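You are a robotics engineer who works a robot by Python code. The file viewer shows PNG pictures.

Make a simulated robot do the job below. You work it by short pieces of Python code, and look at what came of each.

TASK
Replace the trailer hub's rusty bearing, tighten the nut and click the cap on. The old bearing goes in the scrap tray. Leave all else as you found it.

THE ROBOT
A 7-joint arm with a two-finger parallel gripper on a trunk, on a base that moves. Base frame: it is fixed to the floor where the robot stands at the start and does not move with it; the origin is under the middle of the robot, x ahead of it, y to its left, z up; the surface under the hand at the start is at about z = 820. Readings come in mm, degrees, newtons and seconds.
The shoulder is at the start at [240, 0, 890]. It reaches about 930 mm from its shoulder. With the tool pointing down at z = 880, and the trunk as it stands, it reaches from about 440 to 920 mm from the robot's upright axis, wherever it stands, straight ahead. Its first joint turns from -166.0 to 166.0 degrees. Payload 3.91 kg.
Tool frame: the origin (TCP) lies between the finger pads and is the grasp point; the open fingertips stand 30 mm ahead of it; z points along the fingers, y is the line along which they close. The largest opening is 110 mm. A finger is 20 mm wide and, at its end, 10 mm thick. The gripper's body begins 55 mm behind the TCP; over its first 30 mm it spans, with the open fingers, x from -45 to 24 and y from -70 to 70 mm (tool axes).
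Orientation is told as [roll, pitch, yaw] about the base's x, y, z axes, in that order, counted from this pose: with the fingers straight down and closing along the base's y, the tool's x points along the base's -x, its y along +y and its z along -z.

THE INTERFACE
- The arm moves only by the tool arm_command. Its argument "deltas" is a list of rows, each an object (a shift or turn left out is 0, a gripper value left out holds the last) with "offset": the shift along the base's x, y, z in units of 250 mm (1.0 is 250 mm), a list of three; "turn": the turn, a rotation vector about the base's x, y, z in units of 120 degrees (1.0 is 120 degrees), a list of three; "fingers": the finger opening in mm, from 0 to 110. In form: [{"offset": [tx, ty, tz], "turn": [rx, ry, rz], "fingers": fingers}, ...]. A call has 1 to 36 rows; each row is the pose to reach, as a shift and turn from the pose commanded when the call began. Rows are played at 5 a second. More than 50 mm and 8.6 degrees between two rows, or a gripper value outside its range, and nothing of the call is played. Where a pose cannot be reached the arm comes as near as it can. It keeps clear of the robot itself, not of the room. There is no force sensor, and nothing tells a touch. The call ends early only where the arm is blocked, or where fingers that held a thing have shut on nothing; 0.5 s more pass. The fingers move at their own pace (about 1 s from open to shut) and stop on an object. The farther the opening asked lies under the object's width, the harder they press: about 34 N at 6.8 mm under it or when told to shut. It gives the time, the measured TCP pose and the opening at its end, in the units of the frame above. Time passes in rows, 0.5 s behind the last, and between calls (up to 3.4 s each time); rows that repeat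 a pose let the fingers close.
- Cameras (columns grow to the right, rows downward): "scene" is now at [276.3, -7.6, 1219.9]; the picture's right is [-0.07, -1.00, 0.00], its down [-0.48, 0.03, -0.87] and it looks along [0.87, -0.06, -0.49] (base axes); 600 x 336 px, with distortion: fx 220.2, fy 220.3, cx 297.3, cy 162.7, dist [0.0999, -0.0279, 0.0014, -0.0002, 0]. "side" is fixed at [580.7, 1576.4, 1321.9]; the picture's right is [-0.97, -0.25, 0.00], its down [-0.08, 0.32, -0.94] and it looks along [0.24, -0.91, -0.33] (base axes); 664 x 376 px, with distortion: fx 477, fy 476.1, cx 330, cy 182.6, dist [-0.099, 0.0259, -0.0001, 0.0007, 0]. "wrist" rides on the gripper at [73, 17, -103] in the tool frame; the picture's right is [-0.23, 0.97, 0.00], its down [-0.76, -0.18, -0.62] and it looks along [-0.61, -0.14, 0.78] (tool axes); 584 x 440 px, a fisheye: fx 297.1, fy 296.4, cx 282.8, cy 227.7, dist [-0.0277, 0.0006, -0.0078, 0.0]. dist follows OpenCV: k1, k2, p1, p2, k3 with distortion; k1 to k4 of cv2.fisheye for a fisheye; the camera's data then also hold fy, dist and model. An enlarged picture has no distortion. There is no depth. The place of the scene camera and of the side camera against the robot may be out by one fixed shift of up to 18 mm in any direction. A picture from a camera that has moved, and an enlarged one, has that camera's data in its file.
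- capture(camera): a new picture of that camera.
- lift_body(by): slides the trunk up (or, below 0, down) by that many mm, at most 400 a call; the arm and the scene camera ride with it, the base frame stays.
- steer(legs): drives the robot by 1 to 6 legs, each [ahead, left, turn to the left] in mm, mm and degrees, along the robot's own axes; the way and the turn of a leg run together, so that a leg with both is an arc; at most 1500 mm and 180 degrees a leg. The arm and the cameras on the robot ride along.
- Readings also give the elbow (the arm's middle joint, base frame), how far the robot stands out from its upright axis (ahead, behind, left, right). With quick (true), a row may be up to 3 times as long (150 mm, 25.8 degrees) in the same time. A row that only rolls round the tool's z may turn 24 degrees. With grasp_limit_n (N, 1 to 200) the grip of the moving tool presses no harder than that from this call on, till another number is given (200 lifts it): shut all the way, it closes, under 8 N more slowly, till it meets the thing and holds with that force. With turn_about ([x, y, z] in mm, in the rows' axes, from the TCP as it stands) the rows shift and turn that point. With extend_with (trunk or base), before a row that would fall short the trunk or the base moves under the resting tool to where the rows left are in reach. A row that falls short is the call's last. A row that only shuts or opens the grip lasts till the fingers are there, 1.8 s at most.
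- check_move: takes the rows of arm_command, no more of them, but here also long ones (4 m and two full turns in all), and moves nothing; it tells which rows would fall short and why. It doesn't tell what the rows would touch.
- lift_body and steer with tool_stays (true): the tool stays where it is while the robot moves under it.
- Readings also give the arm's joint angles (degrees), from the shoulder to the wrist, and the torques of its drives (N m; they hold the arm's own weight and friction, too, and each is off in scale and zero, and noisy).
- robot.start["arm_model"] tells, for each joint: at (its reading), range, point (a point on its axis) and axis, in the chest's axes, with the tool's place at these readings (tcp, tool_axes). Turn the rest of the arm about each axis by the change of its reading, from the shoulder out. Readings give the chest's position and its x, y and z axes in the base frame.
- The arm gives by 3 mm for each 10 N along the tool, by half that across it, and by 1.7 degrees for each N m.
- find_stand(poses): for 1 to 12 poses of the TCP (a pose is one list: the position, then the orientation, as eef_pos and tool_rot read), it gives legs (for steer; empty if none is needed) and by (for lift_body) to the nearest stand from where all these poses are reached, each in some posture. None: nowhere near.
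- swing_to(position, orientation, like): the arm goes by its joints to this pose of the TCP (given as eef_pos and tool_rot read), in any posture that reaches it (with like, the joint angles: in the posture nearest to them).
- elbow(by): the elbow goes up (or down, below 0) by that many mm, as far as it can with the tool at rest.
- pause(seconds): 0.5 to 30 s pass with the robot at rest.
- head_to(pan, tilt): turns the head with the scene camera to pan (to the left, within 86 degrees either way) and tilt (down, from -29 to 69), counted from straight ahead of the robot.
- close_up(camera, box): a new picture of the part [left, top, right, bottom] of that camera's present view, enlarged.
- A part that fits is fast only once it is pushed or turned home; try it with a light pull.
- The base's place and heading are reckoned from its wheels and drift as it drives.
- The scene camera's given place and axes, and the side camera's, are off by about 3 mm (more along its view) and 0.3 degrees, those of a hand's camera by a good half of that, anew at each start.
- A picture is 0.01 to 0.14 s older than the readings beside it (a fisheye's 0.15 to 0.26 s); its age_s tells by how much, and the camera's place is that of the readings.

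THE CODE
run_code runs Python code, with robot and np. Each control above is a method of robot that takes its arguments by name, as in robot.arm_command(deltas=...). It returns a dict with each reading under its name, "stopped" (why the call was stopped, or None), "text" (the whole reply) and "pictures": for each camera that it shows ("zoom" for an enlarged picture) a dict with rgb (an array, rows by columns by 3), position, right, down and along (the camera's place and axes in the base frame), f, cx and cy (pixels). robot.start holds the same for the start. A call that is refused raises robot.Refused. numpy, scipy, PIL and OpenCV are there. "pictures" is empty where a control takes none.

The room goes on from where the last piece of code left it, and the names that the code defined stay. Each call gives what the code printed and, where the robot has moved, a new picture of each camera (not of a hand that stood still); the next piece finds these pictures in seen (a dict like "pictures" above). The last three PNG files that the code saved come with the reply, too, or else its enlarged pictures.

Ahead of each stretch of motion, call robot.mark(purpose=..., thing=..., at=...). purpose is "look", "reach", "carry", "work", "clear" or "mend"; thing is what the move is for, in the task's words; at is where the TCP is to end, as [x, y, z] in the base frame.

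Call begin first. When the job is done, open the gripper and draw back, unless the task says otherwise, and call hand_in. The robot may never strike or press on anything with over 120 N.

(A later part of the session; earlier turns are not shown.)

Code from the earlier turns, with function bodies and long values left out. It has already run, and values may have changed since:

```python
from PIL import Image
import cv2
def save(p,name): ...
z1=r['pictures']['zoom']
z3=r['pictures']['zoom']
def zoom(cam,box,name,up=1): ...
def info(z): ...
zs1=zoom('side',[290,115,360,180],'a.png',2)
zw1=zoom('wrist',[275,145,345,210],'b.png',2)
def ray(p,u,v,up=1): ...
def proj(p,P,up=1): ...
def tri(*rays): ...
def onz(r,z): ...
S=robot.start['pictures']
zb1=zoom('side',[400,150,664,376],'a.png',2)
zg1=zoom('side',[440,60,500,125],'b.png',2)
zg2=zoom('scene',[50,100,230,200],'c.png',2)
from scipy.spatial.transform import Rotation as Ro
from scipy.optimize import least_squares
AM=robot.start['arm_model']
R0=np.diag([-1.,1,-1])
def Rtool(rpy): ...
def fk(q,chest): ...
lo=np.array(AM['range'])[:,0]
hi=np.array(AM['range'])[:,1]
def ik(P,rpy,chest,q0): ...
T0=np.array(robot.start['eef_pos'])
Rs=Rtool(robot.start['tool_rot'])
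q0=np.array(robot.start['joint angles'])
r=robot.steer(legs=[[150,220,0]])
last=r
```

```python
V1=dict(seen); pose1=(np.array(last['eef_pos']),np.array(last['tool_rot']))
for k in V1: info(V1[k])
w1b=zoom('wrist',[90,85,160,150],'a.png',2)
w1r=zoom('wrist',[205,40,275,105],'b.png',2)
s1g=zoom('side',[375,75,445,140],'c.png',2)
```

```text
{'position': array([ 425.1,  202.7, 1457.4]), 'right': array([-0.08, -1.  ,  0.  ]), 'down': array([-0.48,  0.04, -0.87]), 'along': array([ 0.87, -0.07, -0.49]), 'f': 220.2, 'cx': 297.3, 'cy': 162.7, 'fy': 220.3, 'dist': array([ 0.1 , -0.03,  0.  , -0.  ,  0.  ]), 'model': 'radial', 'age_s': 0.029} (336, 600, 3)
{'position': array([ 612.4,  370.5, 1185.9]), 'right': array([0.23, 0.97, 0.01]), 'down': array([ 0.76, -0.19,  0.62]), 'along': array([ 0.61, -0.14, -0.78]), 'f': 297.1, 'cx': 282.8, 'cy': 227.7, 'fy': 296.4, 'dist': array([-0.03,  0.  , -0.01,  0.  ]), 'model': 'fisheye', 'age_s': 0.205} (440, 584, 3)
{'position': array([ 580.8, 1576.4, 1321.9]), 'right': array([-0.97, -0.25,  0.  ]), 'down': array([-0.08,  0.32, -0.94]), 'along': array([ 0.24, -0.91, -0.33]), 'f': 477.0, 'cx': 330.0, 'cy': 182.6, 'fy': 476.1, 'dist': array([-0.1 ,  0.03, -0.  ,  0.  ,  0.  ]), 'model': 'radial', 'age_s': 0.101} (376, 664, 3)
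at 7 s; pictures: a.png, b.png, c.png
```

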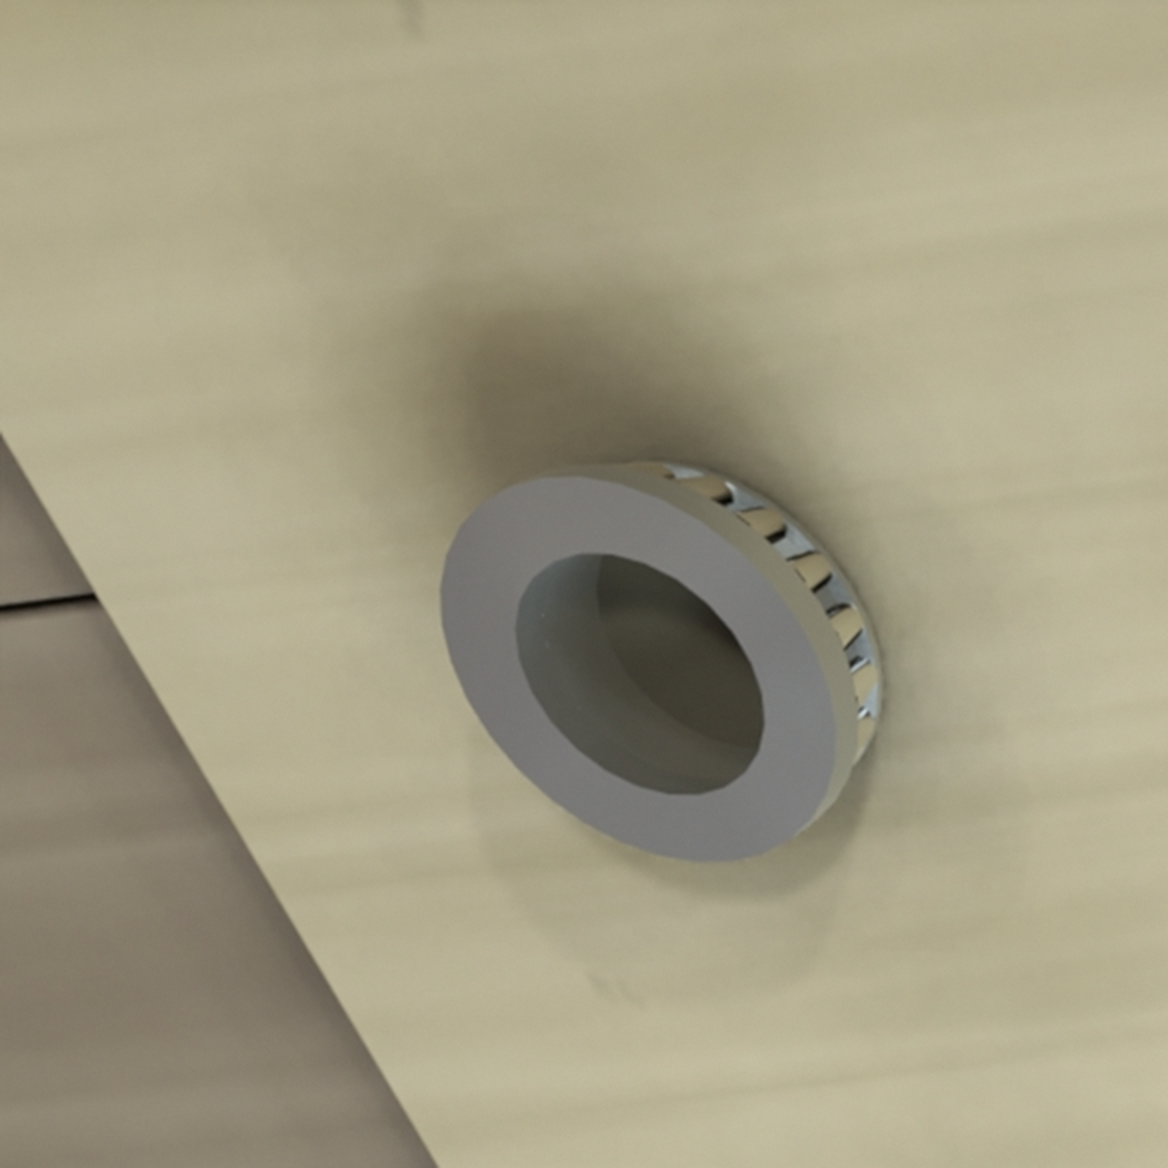

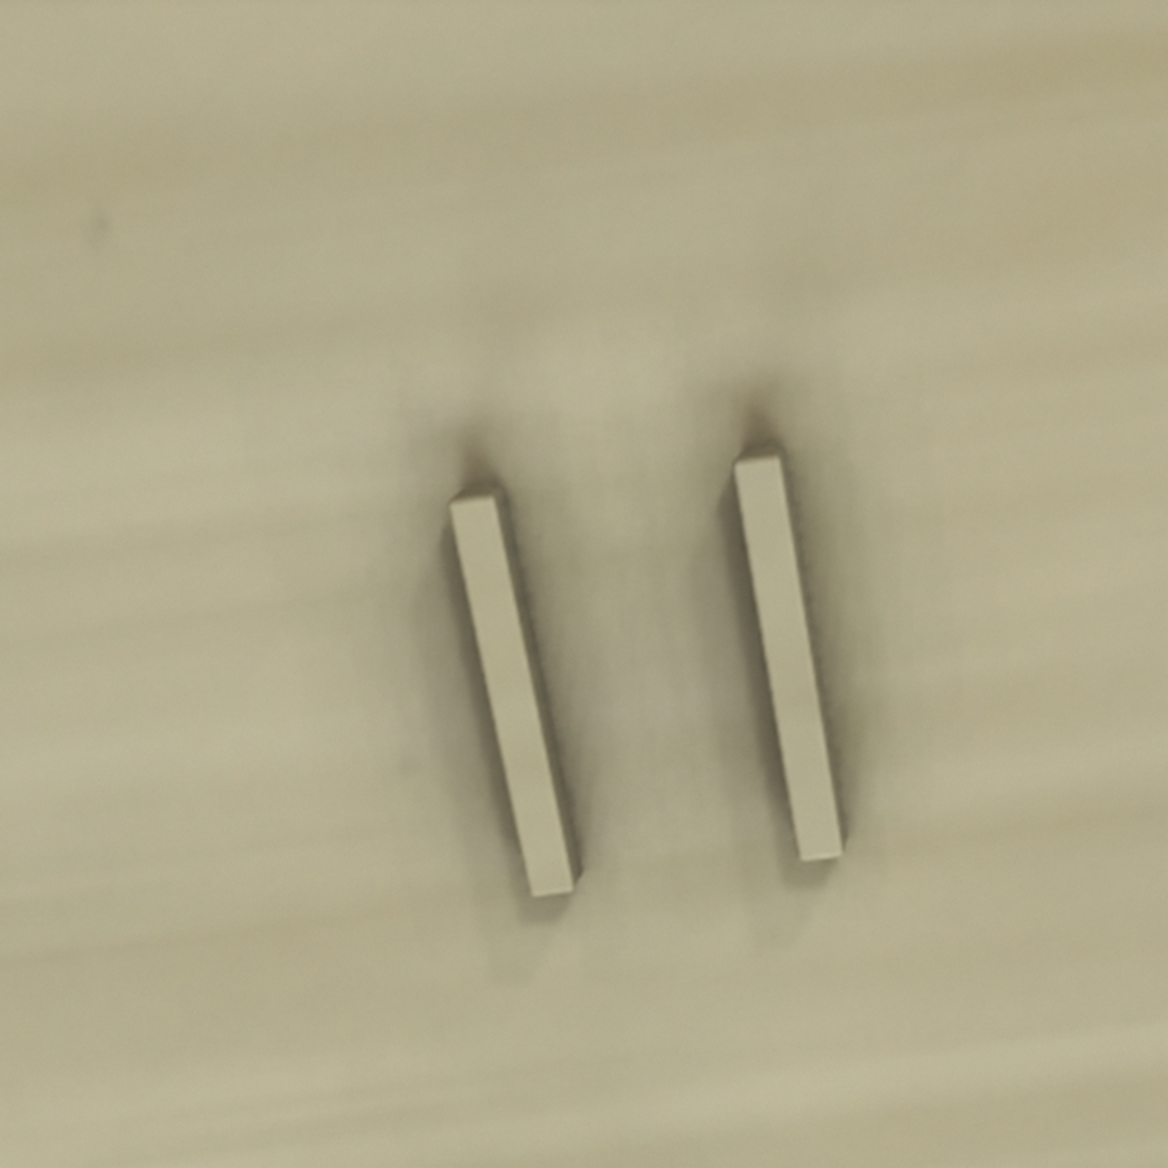

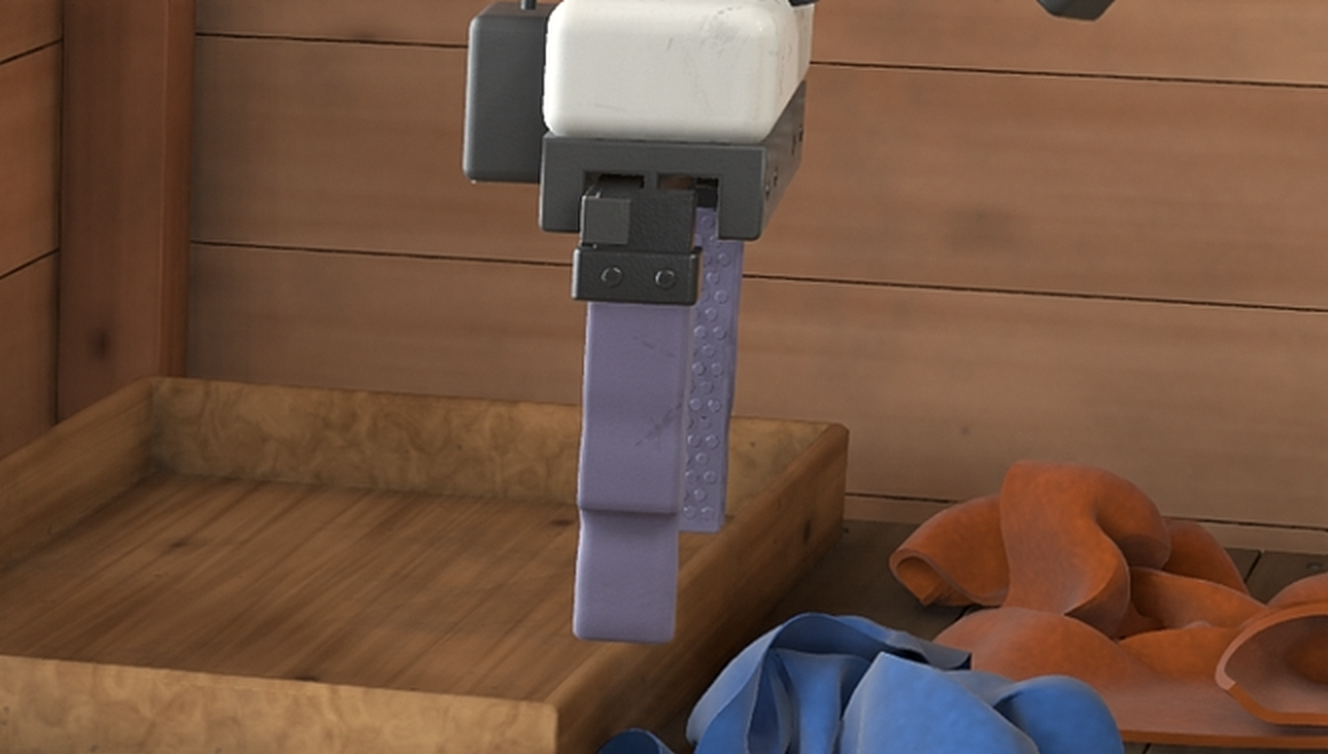

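```python
print('bearing',tri(ray(w1b,640,675,2),ray(zw1,591,621,2)), onz(ray(w1b,640,675,2),845))
for z in (830,835,840): print(z,[onz(ray(w1r,u,v,2),z) for u,v in [(473,499),(552,893),(757,459),(821,857)]])
T1,Rt1=pose1[0],Rtool(pose1[1])
for c in [(10,65,30),(-10,65,30),(10,-55,30)]:
    P=T1+Rt1@np.array(c); print(c,P,proj(s1g,P,2))
for uv in [(77,78),(428,21)]: print('board',onz(ray(V1['wrist'],*uv),826))
for uv in [(249.5,122),(535,122)]: print('board0',onz(ray(S['wrist'],*uv),826))
for uv in [(489,83),(462,149),(529,186),(556,127)]: print('tray',onz(ray(V1['wrist'],*uv),860))
print('card top right',tri(ray(z1,371,21),ray(z3,486,9)))
print('card bottom right',onz(ray(z1,480,226),823),'bottom left',onz(ray(z1,316,364),823))
print('card top left',onz(ray(z1,164,91),1035))
```

```text
bearing (array([653.13, 156.02, 853.09]), [0.3, 0.3]) [654.33 150.59 845.  ]
830 [array([637.43, 303.84, 830.  ]), array([667.69, 299.98, 830.  ]), array([640.3 , 328.21, 830.  ]), array([670.57, 324.48, 830.  ])]
835 [array([637.08, 304.78, 835.  ]), array([666.92, 300.97, 835.  ]), array([639.91, 328.81, 835.  ]), array([669.75, 325.13, 835.  ])]
840 [array([636.73, 305.71, 840.  ]), array([666.14, 301.96, 840.  ]), array([639.52, 329.4 , 840.  ]), array([668.93, 325.77, 840.  ])]
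(10, 65, 30) [ 676.93  418.89 1053.33] [[678.2  635.34]]
(-10, 65, 30) [ 696.93  418.82 1053.4 ] [[584.92 629.55]]
(10, -55, 30) [ 676.52  298.9  1052.29] [[729.21 526.4 ]]
board [566.42  91.76 826.  ]
board [619.31 554.62 826.  ]
board0 [568.36  95.49 826.  ]
board0 [622.84 554.68 826.  ]
tray [698.43 623.41 860.  ]
tray [791.44 578.82 860.  ]
tray [877.54 739.96 860.  ]
tray [768.22 790.86 860.  ]
card top right (array([1097.09,  241.77, 1086.03]), [1.0, 1.0])
card bottom right [949.85 253.85 823.  ] bottom left [999.68 677.22 823.  ]
card top left [1263.84  471.39 1035.  ]
at 7 s; pictures: none, as the robot has not moved
```

```python
from scipy.spatial.transform import Slerp
CP=np.array(last['eef_pos'],float); CR=np.array([0.45,-0.2,-0.2]); CF=110.
LOG=[]
def rows_from(poses):
    Rc=Rtool(CR); rows=[]
    for p,rpy,f in poses:
        rv=Ro.from_matrix(Rtool(rpy)@Rc.T).as_rotvec(degrees=True)
        d={'offset':[float(x) for x in (np.array(p)-CP)/250],'turn':[float(x) for x in rv/120]}
        if f is not None: d['fingers']=float(f)
        rows.append(d)
    return rows
def play(poses,show=True,**kw):
    global CP,CR,CF,last
    r=robot.arm_command(deltas=rows_from(poses),**kw); last=r
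    if r['stopped']: print('STOPPED',r['stopped']); print(r['text'])
    else:
        CP=np.array(poses[-1][0],float);CR=np.array(poses[-1][1],float)
    for p in poses:
        if p[2] is not None: CF=p[2]
    LOG.append((CP.copy(),CR.copy(),{k:v for k,v in r.items() if k!='pictures'}))
    if show: print('t',r['clock'],'cmd',CP,CR,'meas',r['eef_pos'],r['tool_rot'],'w',r['width'],'\n   q',r['joint angles'],'tq',r['joint torques'])
    return r
def path(wps,v=40.,w=7.5,f=None,blend=25.,acc=14.,vend=None):
    """wps: list of (pos,rpy); rounded corners, ramped speed (mm per row)"""
    pts=[np.r_[CP,CR]]+[np.r_[np.array(p,float),np.array(o,float)] for p,o in wps]
    def L(a,b): return max(np.linalg.norm(b[:3]-a[:3]),np.linalg.norm(b[3:]-a[3:])*v/w)
    dense=[pts[0]]
    for i in range(1,len(pts)-1):
        a,b,c=pts[i-1],pts[i],pts[i+1]
        s=b+(a-b)*min(0.5,blend/max(L(a,b),1e-6)); e=b+(c-b)*min(0.5,blend/max(L(b,c),1e-6))
        for t in np.linspace(0,1,15): dense.append((1-t)**2*s+2*t*(1-t)*b+t*t*e)
    dense.append(pts[-1]); dense=np.array(dense)
    s=np.r_[0,np.cumsum([L(dense[i],dense[i+1])+1e-9 for i in range(len(dense)-1)])]; D=s[-1]
    vv=min(v,np.sqrt(D*acc)); T=D/vv+vv/acc; n=max(1,int(np.ceil(T))); ta=vv/acc
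    out=[]
    for k in range(1,n+1):
        t=T*k/n
        x=0.5*acc*t*t if t<ta else (D-0.5*acc*(T-t)**2 if t>T-ta else 0.5*acc*ta*ta+vv*(t-ta))
        q=np.array([np.interp(x,s,dense[:,j]) for j in range(6)])
        out.append((q[:3],q[3:],f))
    return out
def go(*wps,**kw):
    k2={k:kw.pop(k) for k in list(kw) if k in('grasp_limit_n','show')}
    return play(path(list(wps),**kw),**k2)
def grip(f,**kw): return play([(CP.copy(),CR.copy(),f)],**kw)
Y=[0,0,-75]
ps=path([([985,45,1045],[0,0,-68]),([1018,14,1015],Y)],f=80)
print(len(ps)); print(robot.check_move(deltas=rows_from(ps))['text'])
```

```text
15
every row is in reach
at 7 s; pictures: scene, wrist, side
```

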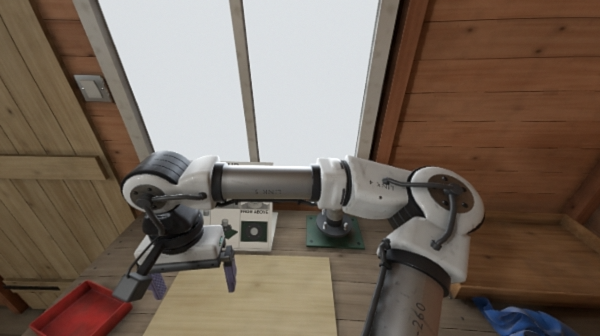

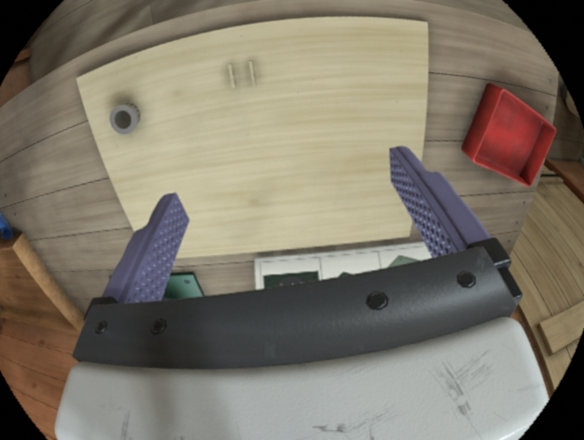

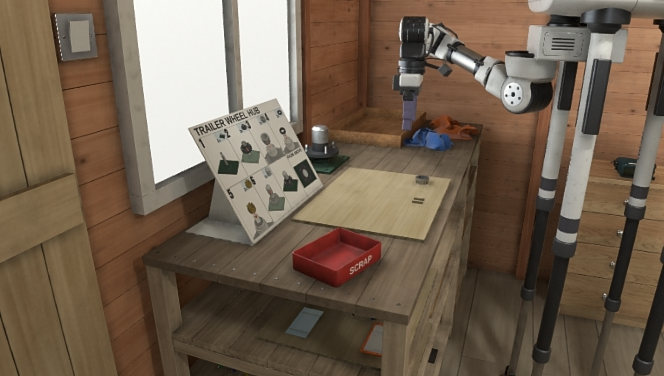

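```python
robot.mark(purpose='reach',thing='cap',at=[1018,14,945])
r=play(ps); print(r['text'])
```

```text
t 10.0 cmd [1018.   14. 1015.] [  0.   0. -75.] meas [1018.0, 16.7, 1015.5] [-0.2, 0.1, -75.0] w 79.8 
   q [46.0, 99.3, -90.5, 57.6, -81.9, 94.8, -93.3] tq [0.24, 24.76, 6.9, -1.08, -0.03, -0.15, 0.05]
clock: 10.0
eef_pos: [1018.0, 16.7, 1015.5]
tool_rot: [-0.2, 0.1, -75.0]
width: 79.8
joint angles: [46.0, 99.3, -90.5, 57.6, -81.9, 94.8, -93.3]
joint torques: [0.24, 24.76, 6.9, -1.08, -0.03, -0.15, 0.05]
elbow: [659.0, -21.4, 1189.4]
joints allow a turn about the tool's z of: [270.0, -70.0]
trunk travel left (down, up): [-643.0, 39.0]
robot x, y, heading: [148.3, 210.5, -0.2]
stands out: [930.0, 340.0, 340.0, 340.0]
chest position: [288.4, 209.7, 1128.0]
chest axes: [[1.0, -0.0043, -0.0001], [0.0043, 1.0, 0.0], [0.0001, 0.0, 1.0]]
head pan, tilt: [-4.1, 29.0]
at 10 s; pictures: scene, wrist, side
```

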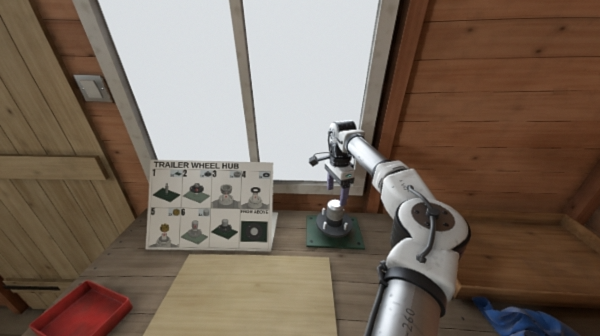

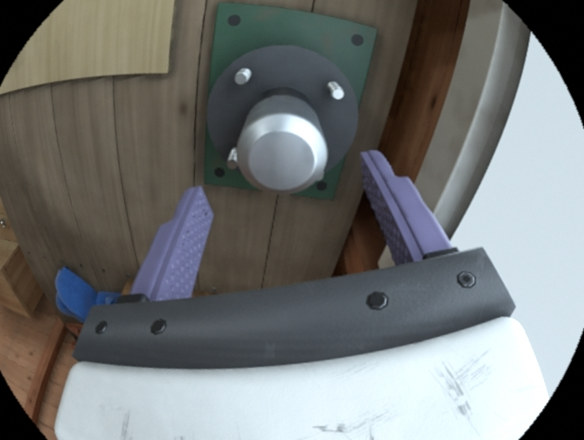

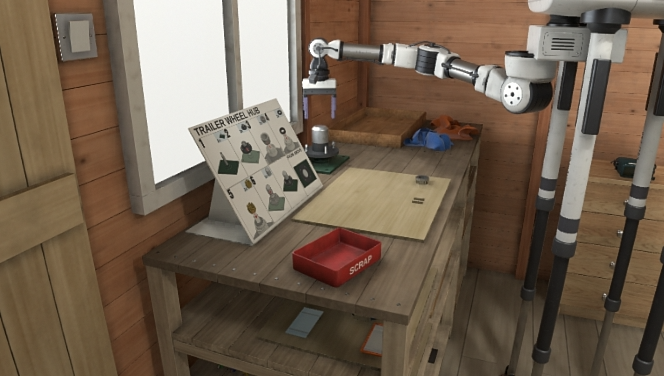

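```python
V2=dict(seen); pose2=(np.array(last['eef_pos']),np.array(last['tool_rot']))
w2=zoom('wrist',[190,10,390,210],'a.png',2); info(w2)
s2=zoom('side',[285,100,355,165],'b.png',2)
c2=zoom('scene',[300,180,370,250],'c.png',2)
```

```text
{'position': array([1015.8,   90.4, 1117.6]), 'right': array([ 1.  ,  0.03, -0.  ]), 'down': array([ 0.03, -0.78,  0.62]), 'along': array([ 0.02, -0.62, -0.78]), 'f': 624.9, 'cx': 269.0, 'cy': 621.3, 'age_s': 0.2} (584, 584, 3)
at 10 s; pictures: a.png, b.png, c.png
```

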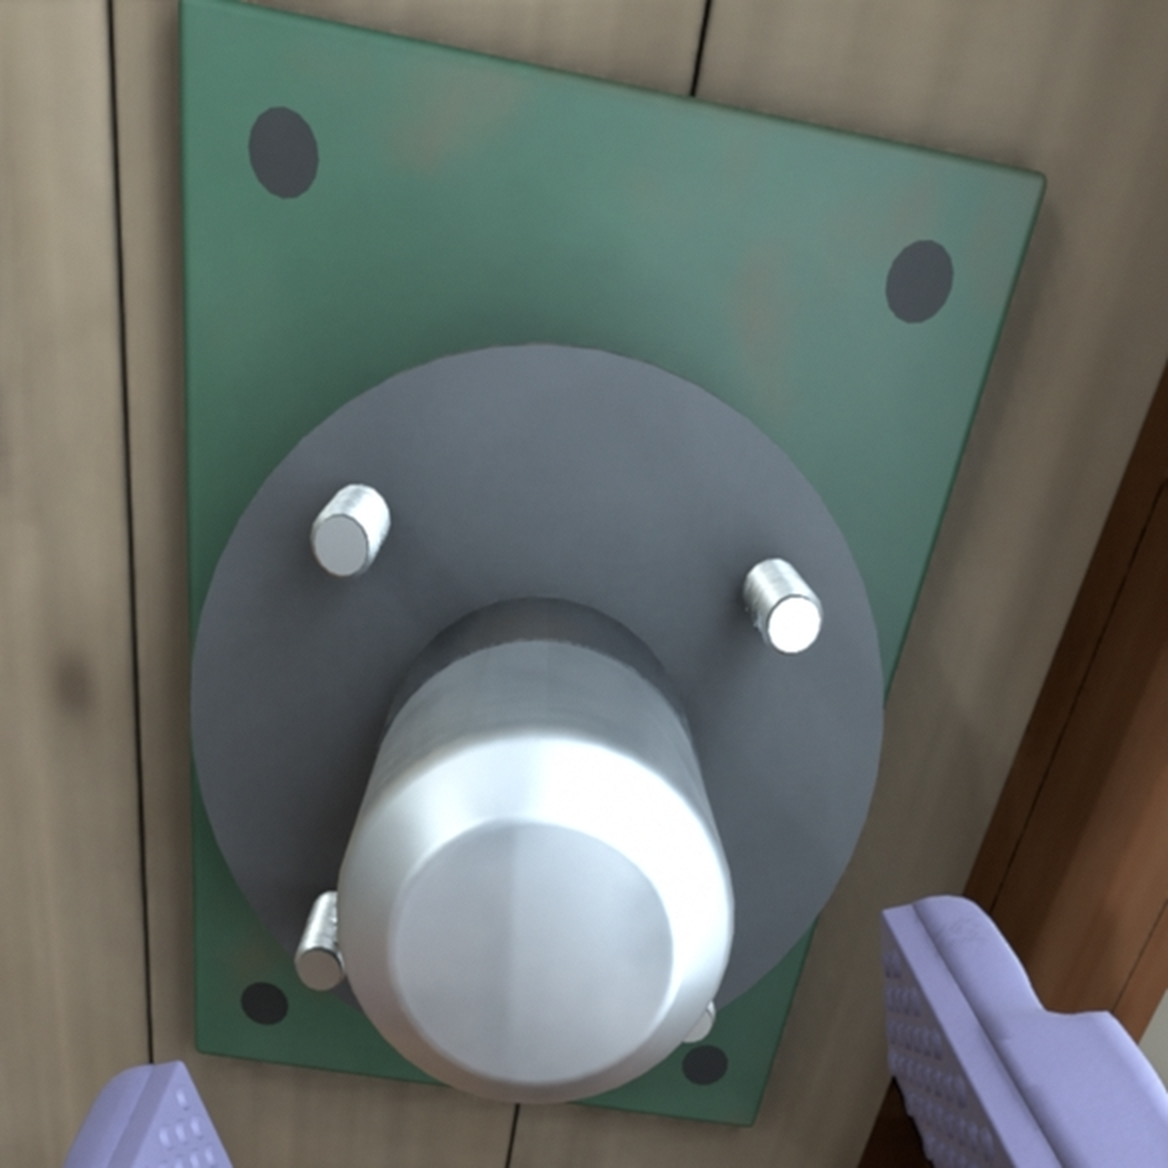

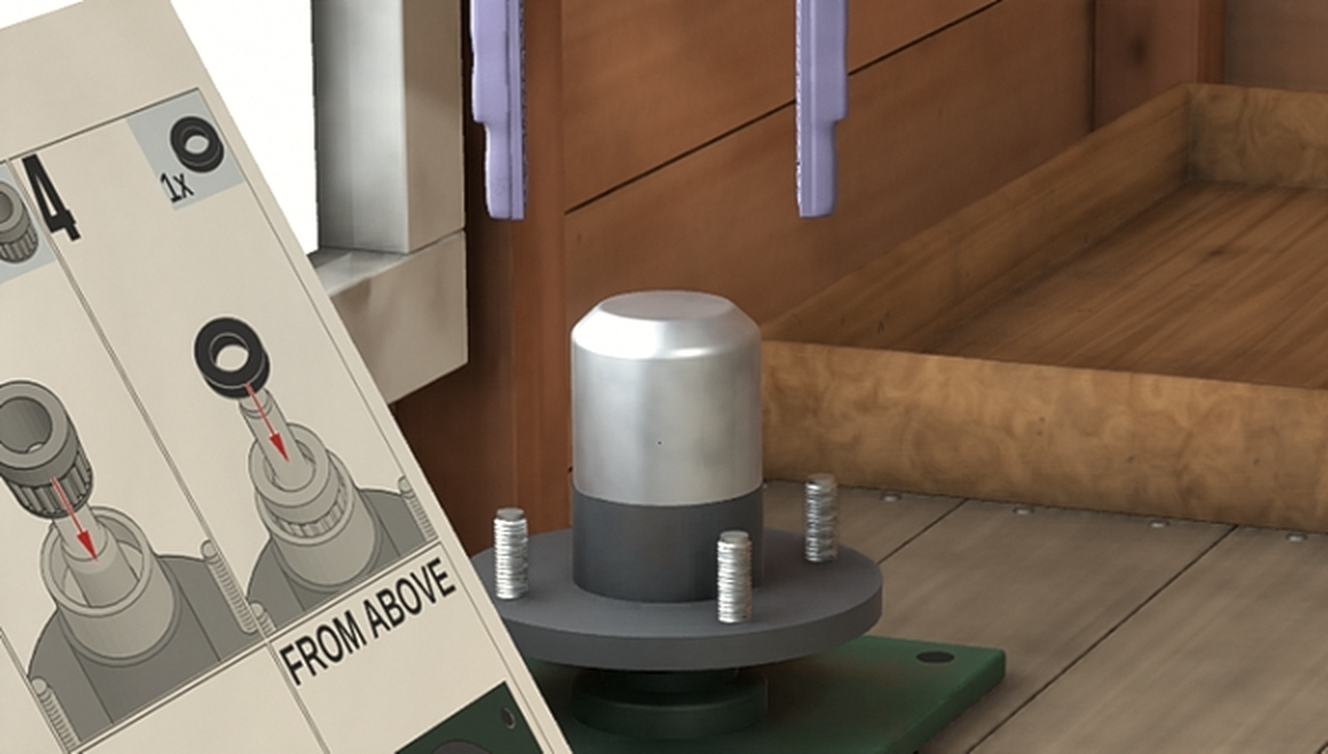

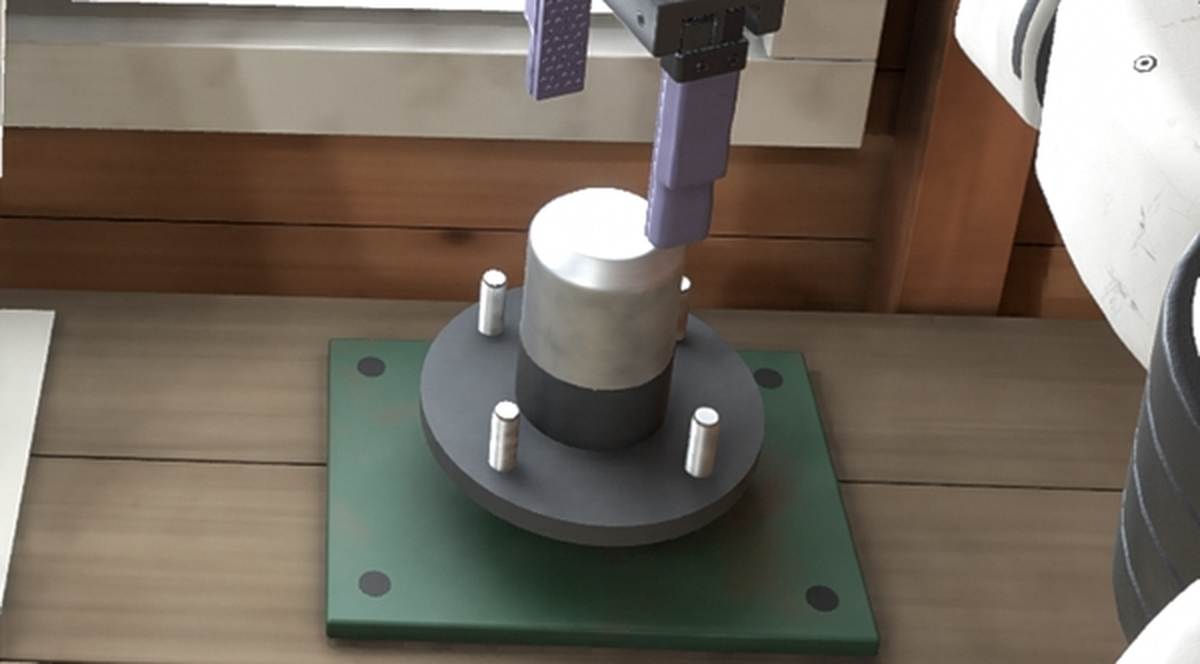

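```python
_=zoom('scene',[145,160,280,255],'a.png',2)
_=zoom('scene',[208,168,278,208],'b.png',2)
_=zoom('scene',[143,206,215,250],'c.png',2)
```

```text
at 10 s; pictures: a.png, b.png, c.png
```

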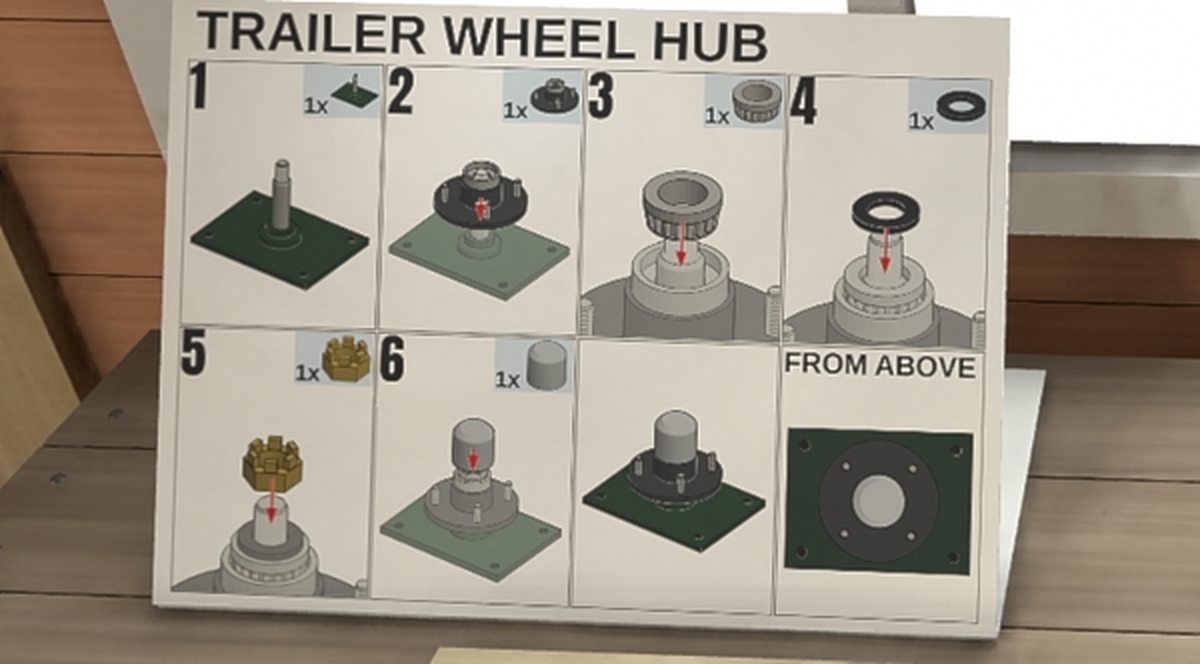

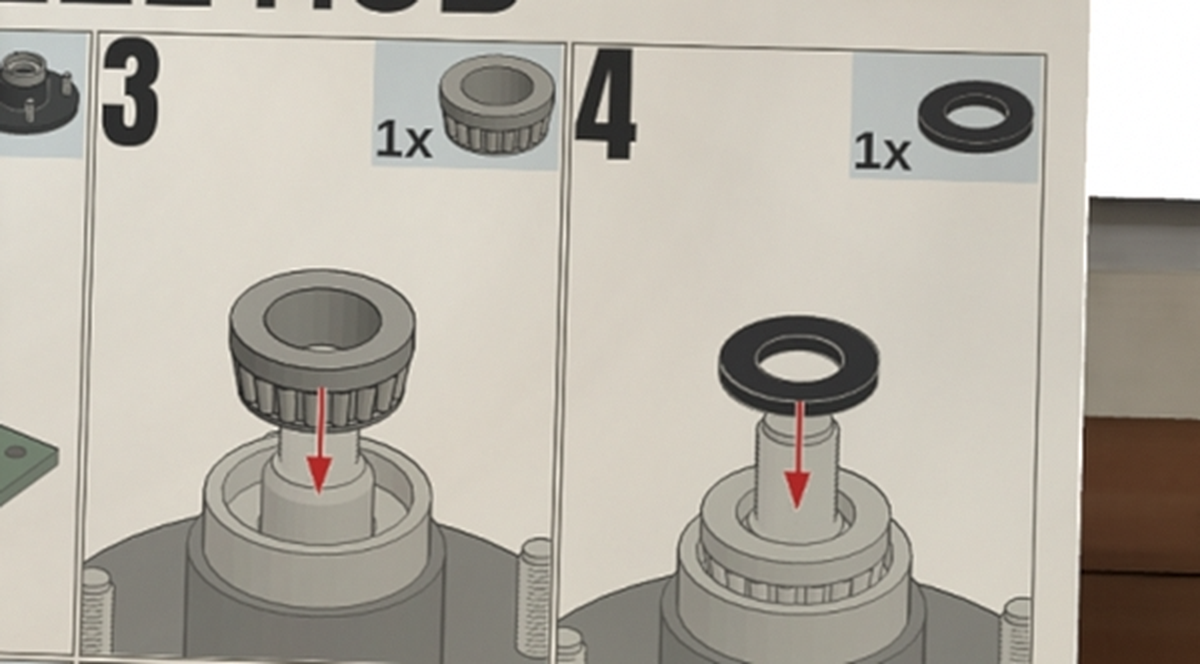

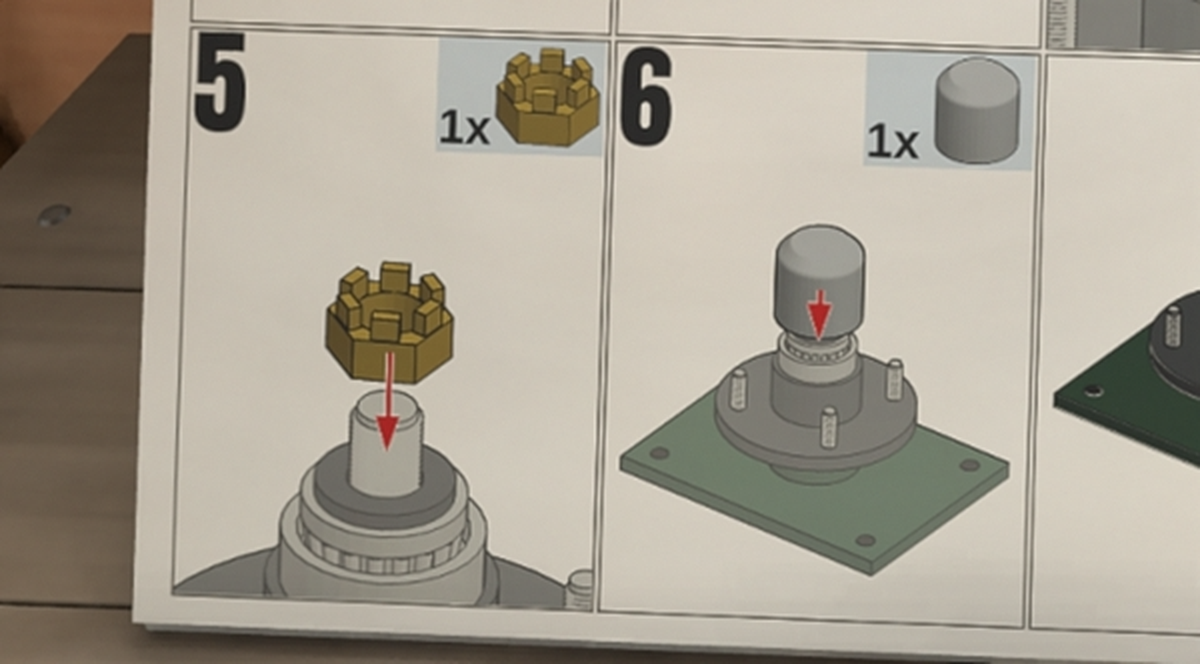

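```python
def shifted(p,d):
    q=dict(p); q['position']=np.array(p['position'])+d; return q
T2,Rt2=pose2[0],Rtool(pose2[1])
for c in [(10,40,30),(10,-40,30),(-10,40,30),(-10,-40,30),(10,-50,30),(-10,-50,30)]:
    P=T2+Rt2@np.array(c); print(c,P,'side',proj(s2,P,2),'scene',proj(c2,P,2),'wrist',proj(w2,P,2))
for p,(T,rpy) in [(S['wrist'],(T0,robot.start['tool_rot'])),(V1['wrist'],pose1),(V2['wrist'],pose2)]:
    R=Rtool(rpy); print(R.T@(p['position']-T), np.round(R.T@p['right'],4).tolist(),np.round(R.T@p['down'],4).tolist(),np.round(R.T@p['along'],4).tolist())
obs={'dNL':[('w',283,152),('c',374,583),('s1',685,635)],
'dFL':[('w',919.5,281),('c',371,366)],
'dNR':[('w',264,1003),('c',822,598),('s',935,657)],
'dFR':[('w',705,1065),('c',768,378)],
'sNL':[('w',340,545),('c',506,410),('s',734,536)],
'sFL':[('w',793,624),('c',494,277),('s',510,513)],
'sNR':[('w',320,968),('c',706,415),('s',821,479)],
'cap':[('w',531,957),('s',665,305)]}
cams={'w':w2,'c':c2,'s':s2,'s1':zs1}
names=list(obs)
def res(x):
    out=[]
    for i,n in enumerate(names):
        for c,u,v in obs[n]:
            d={'w':np.zeros(3),'c':x[:3],'s':x[3:6],'s1':x[3:6]}[c]
            out+=list(proj(shifted(cams[c],d),x[6+3*i:9+3*i],2)[0]-[u,v])
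    for c,cam,d,uv in [((10,40,30),s2,x[3:6],(523,218)),((10,-40,30),s2,x[3:6],(799,216)),((10,40,30),c2,x[:3],(537,100)),((-10,40,30),c2,x[:3],(584,91))]:
        out+=list(proj(shifted(cam,d),T2+Rt2@np.array(c),2)[0]-uv)
    out+=list((x[:3]-[0,-10,-4])/10)+list((x[3:6]-[0,-10,-4])/10)
    return np.array(out)
s=least_squares(res,np.r_[np.zeros(6),np.tile([1020,20,880.],len(names))])
print(s.x[:6],s.fun)
PT={n:s.x[6+3*i:9+3*i] for i,n in enumerate(names)}; print(PT)
print(np.mean([PT[k] for k in names[:4]],0),(PT['sFL']+PT['sNR'])/2, np.linalg.norm(PT['sFL']-PT['sNR']),np.linalg.norm(PT['dNL']-PT['dNR']),np.linalg.norm(PT['dNL']-PT['dFL']))
dC,dS=s.x[:3],s.x[3:6]
```

```text
(10, 40, 30) [1053.93   36.74  985.38] side [[552.56 208.95]] scene [[558.71 111.75]] wrist [[872.72 885.99]]
(10, -40, 30) [976.66  16.03 985.66] side [[822.31 207.71]] scene [[665.92 244.28]] wrist [[ 192.94 1031.81]]
(-10, 40, 30) [1059.11   17.42  985.34] side [[554.79 195.29]] scene [[606.93 101.21]] wrist [[ 883.33 1042.15]]
(-10, -40, 30) [981.84  -3.29 985.62] side [[821.46 194.07]] scene [[717.67 231.72]] wrist [[ 254.11 1166.03]]
(10, -50, 30) [967.    13.44 985.69] side [[856.03 207.55]] scene [[680.72 262.57]] wrist [[ 115.14 1048.5 ]]
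(-10, -50, 30) [972.18  -5.88 985.66] side [[854.79 193.91]] scene [[732.95 249.72]] wrist [[ 181.6 1180.3]]
[  73.24   15.92 -102.65] [-0.2279, 0.9737, -0.0] [-0.7611, -0.1781, -0.6239] [-0.6074, -0.1422, 0.7816]
[  73.9    17.54 -103.21] [-0.2287, 0.9735, 0.0012] [-0.7617, -0.1782, -0.6229] [-0.6062, -0.1434, 0.7822]
[  71.94   16.59 -102.03] [-0.226, 0.9742, -0.0001] [-0.7615, -0.1767, -0.6235] [-0.6075, -0.1408, 0.7818]
[ -3.24  -9.56  -2.92  -2.25 -22.49  -1.43] [-0.39 -0.04  0.49 -0.28 -0.57  0.29  0.06 -0.18  0.56  0.05  1.58 -1.72  1.15 -0.96  2.35 -0.64 -0.18 -1.52  2.02 -1.34  0.33 -0.63  1.45  0.19
  0.29 -0.35 -0.54 -0.54  1.66  0.35 -1.47 -0.51  1.05 -1.29  1.45  0.73  0.96 -1.53  0.88 -0.27  1.95 -0.29 -0.24  1.08 -3.05  1.82 -4.95  1.3
 -3.58 -0.16 -0.32  0.04  0.11 -0.23 -1.25  0.26]
{'dNL': array([970.1 , 101.85, 831.34]), 'dFL': array([1084.17,   88.05,  830.47]), 'dNR': array([950.66, -61.24, 831.84]), 'dFR': array([1063.95,  -75.19,  831.96]), 'sNL': array([985.51,  53.42, 898.69]), 'sFL': array([1057.33,   44.64,  898.55]), 'sNR': array([977.23, -18.02, 898.77]), 'cap': array([1016.9 ,   13.3 ,  956.83])}
[1017.22   13.37  831.4 ] [1017.28   13.31  898.66] 101.69725291504523 164.2513970903807 114.9079412481961
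at 10 s; pictures: none, as the robot has not moved
```

```python
fL=zoom('wrist',[120,180,245,305],'a.png',2)
fR=zoom('wrist',[340,142,465,267],'b.png',2)
cf=zoom('scene',[315,170,365,210],'c.png',2)
```

```text
at 10 s; pictures: a.png, b.png, c.png
```

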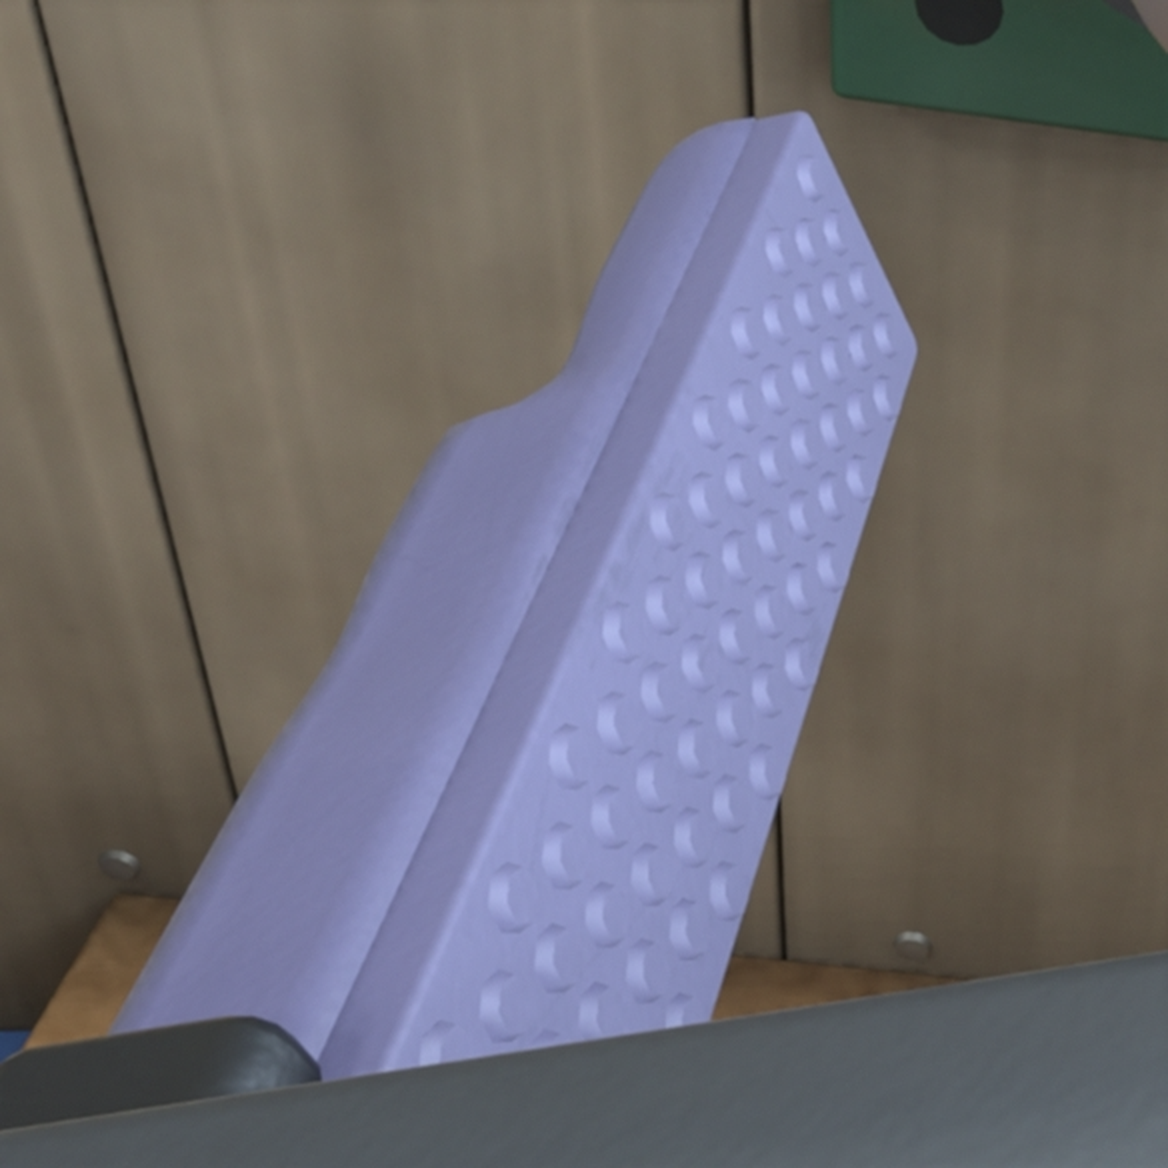

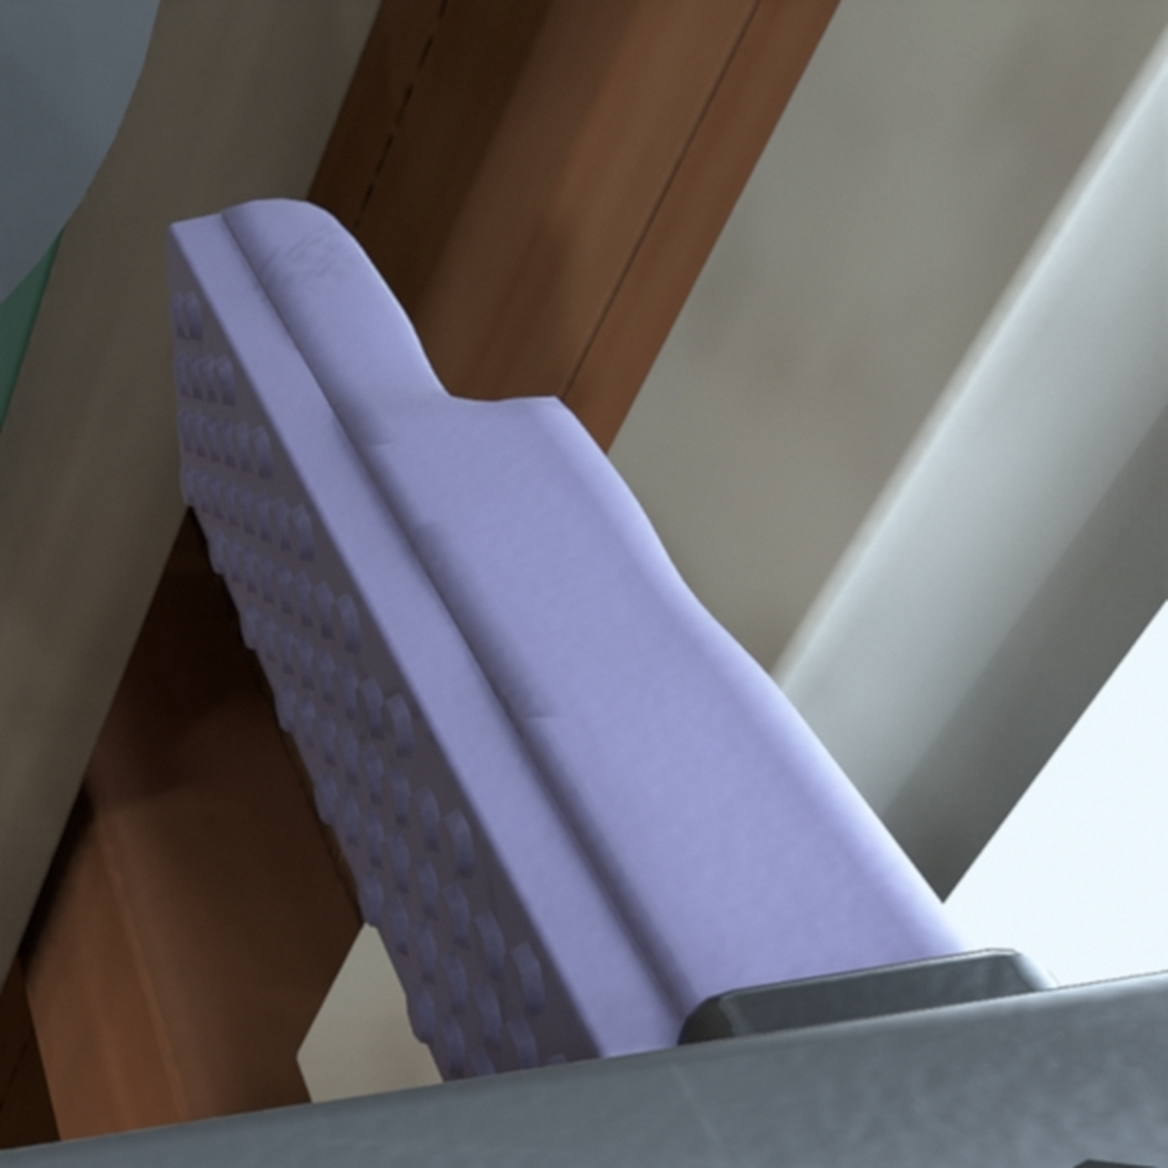

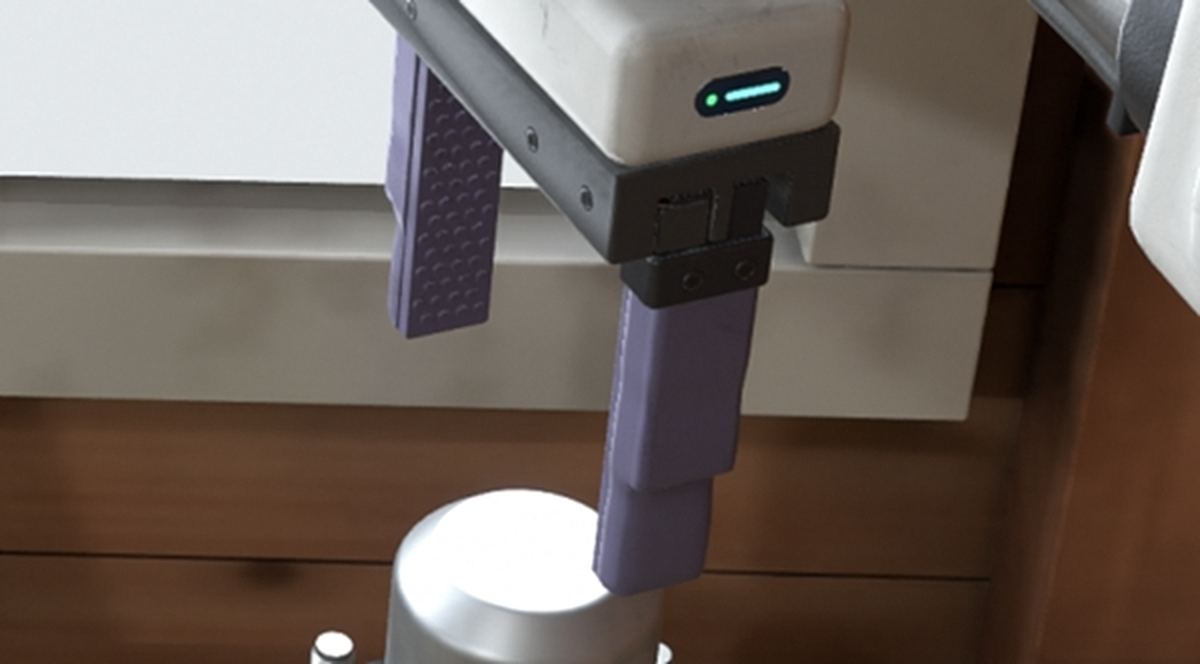

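```python
Mct=np.array([[-0.2275,0.9738,0.0002],[-0.7614,-0.1777,-0.6234],[-0.607,-0.1421,0.7819]]).T
U,_,Vt=np.linalg.svd(Mct); Mct=U@Vt
Pct=np.array([73.,16.8,-102.7])
def camat(p,T=np.zeros(3),R=np.eye(3),P=None,M=None):
    P=Pct if P is None else P; M=Mct if M is None else M
    q=dict(p); q['position']=T+R@P; W=R@M; q['right'],q['down'],q['along']=W[:,0],W[:,1],W[:,2]; return q
def ptline(uv,a,b):
    d=(b-a)/np.linalg.norm(b-a); e=np.array(uv)-a; return d[0]*e[1]-d[1]*e[0]
def res(x,sh=0.3):
    P=Pct+x[:3]; M=Ro.from_rotvec(x[3:6],degrees=True).as_matrix()@Mct; w,h,zt=x[6:9]
    L=camat(fL,P=P,M=M);Rr=camat(fR,P=P,M=M); o=[]
    o+=list(proj(L,[w,-h,zt],2)[0]-[806,109]); o+=list(proj(L,[-w,-h,zt],2)[0]-[919,348])
    o+=list(proj(Rr,[w,h,zt],2)[0]-[168,224]); o+=list((proj(Rr,[-w,h,zt],2)[0]-[182,494])*0.5)
    o.append(ptline((385,1070),*proj(L,[[w,-h,zt],[w,-h,-20]],2))*0.5)
    o.append(ptline((713,1018),*proj(L,[[-w,-h,zt],[-w,-h,-20]],2)))
    o.append(ptline((598,1054),*proj(Rr,[[w,h,zt],[w,h,-20]],2))*0.5)
    return np.r_[np.array(o)/2,x[:3]/1.7,x[3:6]/0.17,(h-40.4)/sh,(zt-30)/0.3]
s=least_squares(res,np.r_[np.zeros(6),9,40.5,30]); print(s.x,s.fun)
print(np.sqrt(np.diag(np.linalg.inv(s.jac.T@s.jac))))
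xcal=s.x
```

```text
[ 0.37  0.26  3.59 -0.08  0.02 -0.1   9.87 40.73 29.89] [ 0.2  -0.64  0.49  1.04 -0.36  0.38  0.55 -1.72  0.1  -0.36 -0.22  0.22  0.15  2.11 -0.47  0.09 -0.61  1.1  -0.37]
[0.52 0.28 0.87 0.08 0.12 0.1  0.1  0.25 0.3 ]
at 10 s; pictures: none, as the robot has not moved
```

```python
Pn,Mn=Pct.copy(),Mct.copy()
Mct=Ro.from_rotvec(xcal[3:6],degrees=True).as_matrix()@Mn
tip=np.array([0,0,29.9]); Pct=tip+(Pn+xcal[:3]-tip)*1.006; print(Pct)
T2b=np.array([1018.05,15.3,1015.1]); R2b=Rtool([-0.1,0.05,-75])
cams['w']=camat(w2,T2b,R2b)
def res(x):
    out=[]
    for i,n in enumerate(names):
        for c,u,v in obs[n]:
            d={'w':np.zeros(3),'c':x[:3],'s':x[3:6],'s1':x[3:6]}[c]
            out+=list(proj(shifted(cams[c],d),x[6+3*i:9+3*i],2)[0]-[u,v])
    for c,cam,d,uv in [((10,41,30),s2,x[3:6],(522,219)),((10,-41,30),s2,x[3:6],(799,217)),((10,41,30),cf,x[:3],(408,339)),((-10,41,30),cf,x[:3],(489,322))]:
        out+=list(proj(shifted(cam,d),T2b+R2b@np.array(c),2)[0]-uv)
    out+=list((x[:3]-[0,-10,-4])/10)+list((x[3:6]-[0,-10,-4])/10)
    return np.array(out)
s=least_squares(res,np.r_[np.zeros(6),np.tile([1020,20,880.],len(names))])
print(s.x[:6],s.fun)
PT={n:s.x[6+3*i:9+3*i] for i,n in enumerate(names)}; print(PT)
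print(np.mean([PT[k] for k in names[:4]],0),(PT['sFL']+PT['sNR'])/2, np.linalg.norm(PT['sFL']-PT['sNR']),np.linalg.norm(PT['dNL']-PT['dNR']),np.linalg.norm(PT['dNL']-PT['dFL']))
dC,dS=s.x[:3],s.x[3:6]
def circ(c,r,n=72): 
    a=np.linspace(0,2*np.pi,n,endpoint=False); return np.array(c)+r*np.stack([np.cos(a),np.sin(a),0*a],1)
def overlay(p,curves,name,up=2):
    im=np.array(Image.fromarray(p['rgb']).resize((p['rgb'].shape[1]*up,p['rgb'].shape[0]*up),Image.LANCZOS)).copy()
    cols=[(255,0,0),(0,255,0),(0,128,255),(255,255,0),(255,0,255),(0,255,255)]
    for i,c in enumerate(curves):
        for u,v in proj(p,c,up): cv2.circle(im,(int(round(u)),int(round(v))),1,cols[i%6],-1)
    Image.fromarray(im).save(name)
H=PT['cap'][:2]
cv=[circ([*H,PT['cap'][2]],19.5),circ([*H,PT['cap'][2]-8],28),circ([*H,902],28),circ([*H,873],62)]
overlay(shifted(s2,dS),cv,'a.png'); overlay(cams['w'],cv,'b.png')
```

```text
[ 73.81  17.16 -99.88]
[ -3.92  -8.59  -2.16  -4.11 -13.82   0.25] [-1.24  0.14  0.75  0.   -2.26  0.36  0.07 -0.23  0.73  0.07 -0.18  0.56 -0.62 -0.29  0.13  0.49 -0.02 -0.14  0.19 -0.12 -0.47 -0.04  0.58  0.3
 -1.2  -0.05  0.07 -0.25  0.73  1.04 -0.49 -0.68 -0.26  0.6  -0.78  1.22 -0.97 -0.35  0.52 -0.16  1.17 -0.17  1.22 -0.41  2.45  0.79 -1.54 -0.11
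  0.72 -1.18 -0.39  0.14  0.18 -0.41 -0.38  0.42]
{'dNL': array([970.92, 102.47, 830.24]), 'dFL': array([1084.32,   88.81,  830.43]), 'dNR': array([951.29, -60.28, 830.76]), 'dFR': array([1064.55,  -74.05,  830.87]), 'sNL': array([986.19,  54.37, 898.07]), 'sFL': array([1057.56,   45.74,  898.19]), 'sNR': array([977.85, -16.75, 898.05]), 'cap': array([1017.2 ,   15.21,  956.86])}
[1017.77   14.24  830.57] [1017.7    14.5   898.12] 101.2853708140772 163.93173771025909 114.2204078976275
at 10 s; pictures: a.png, b.png
```

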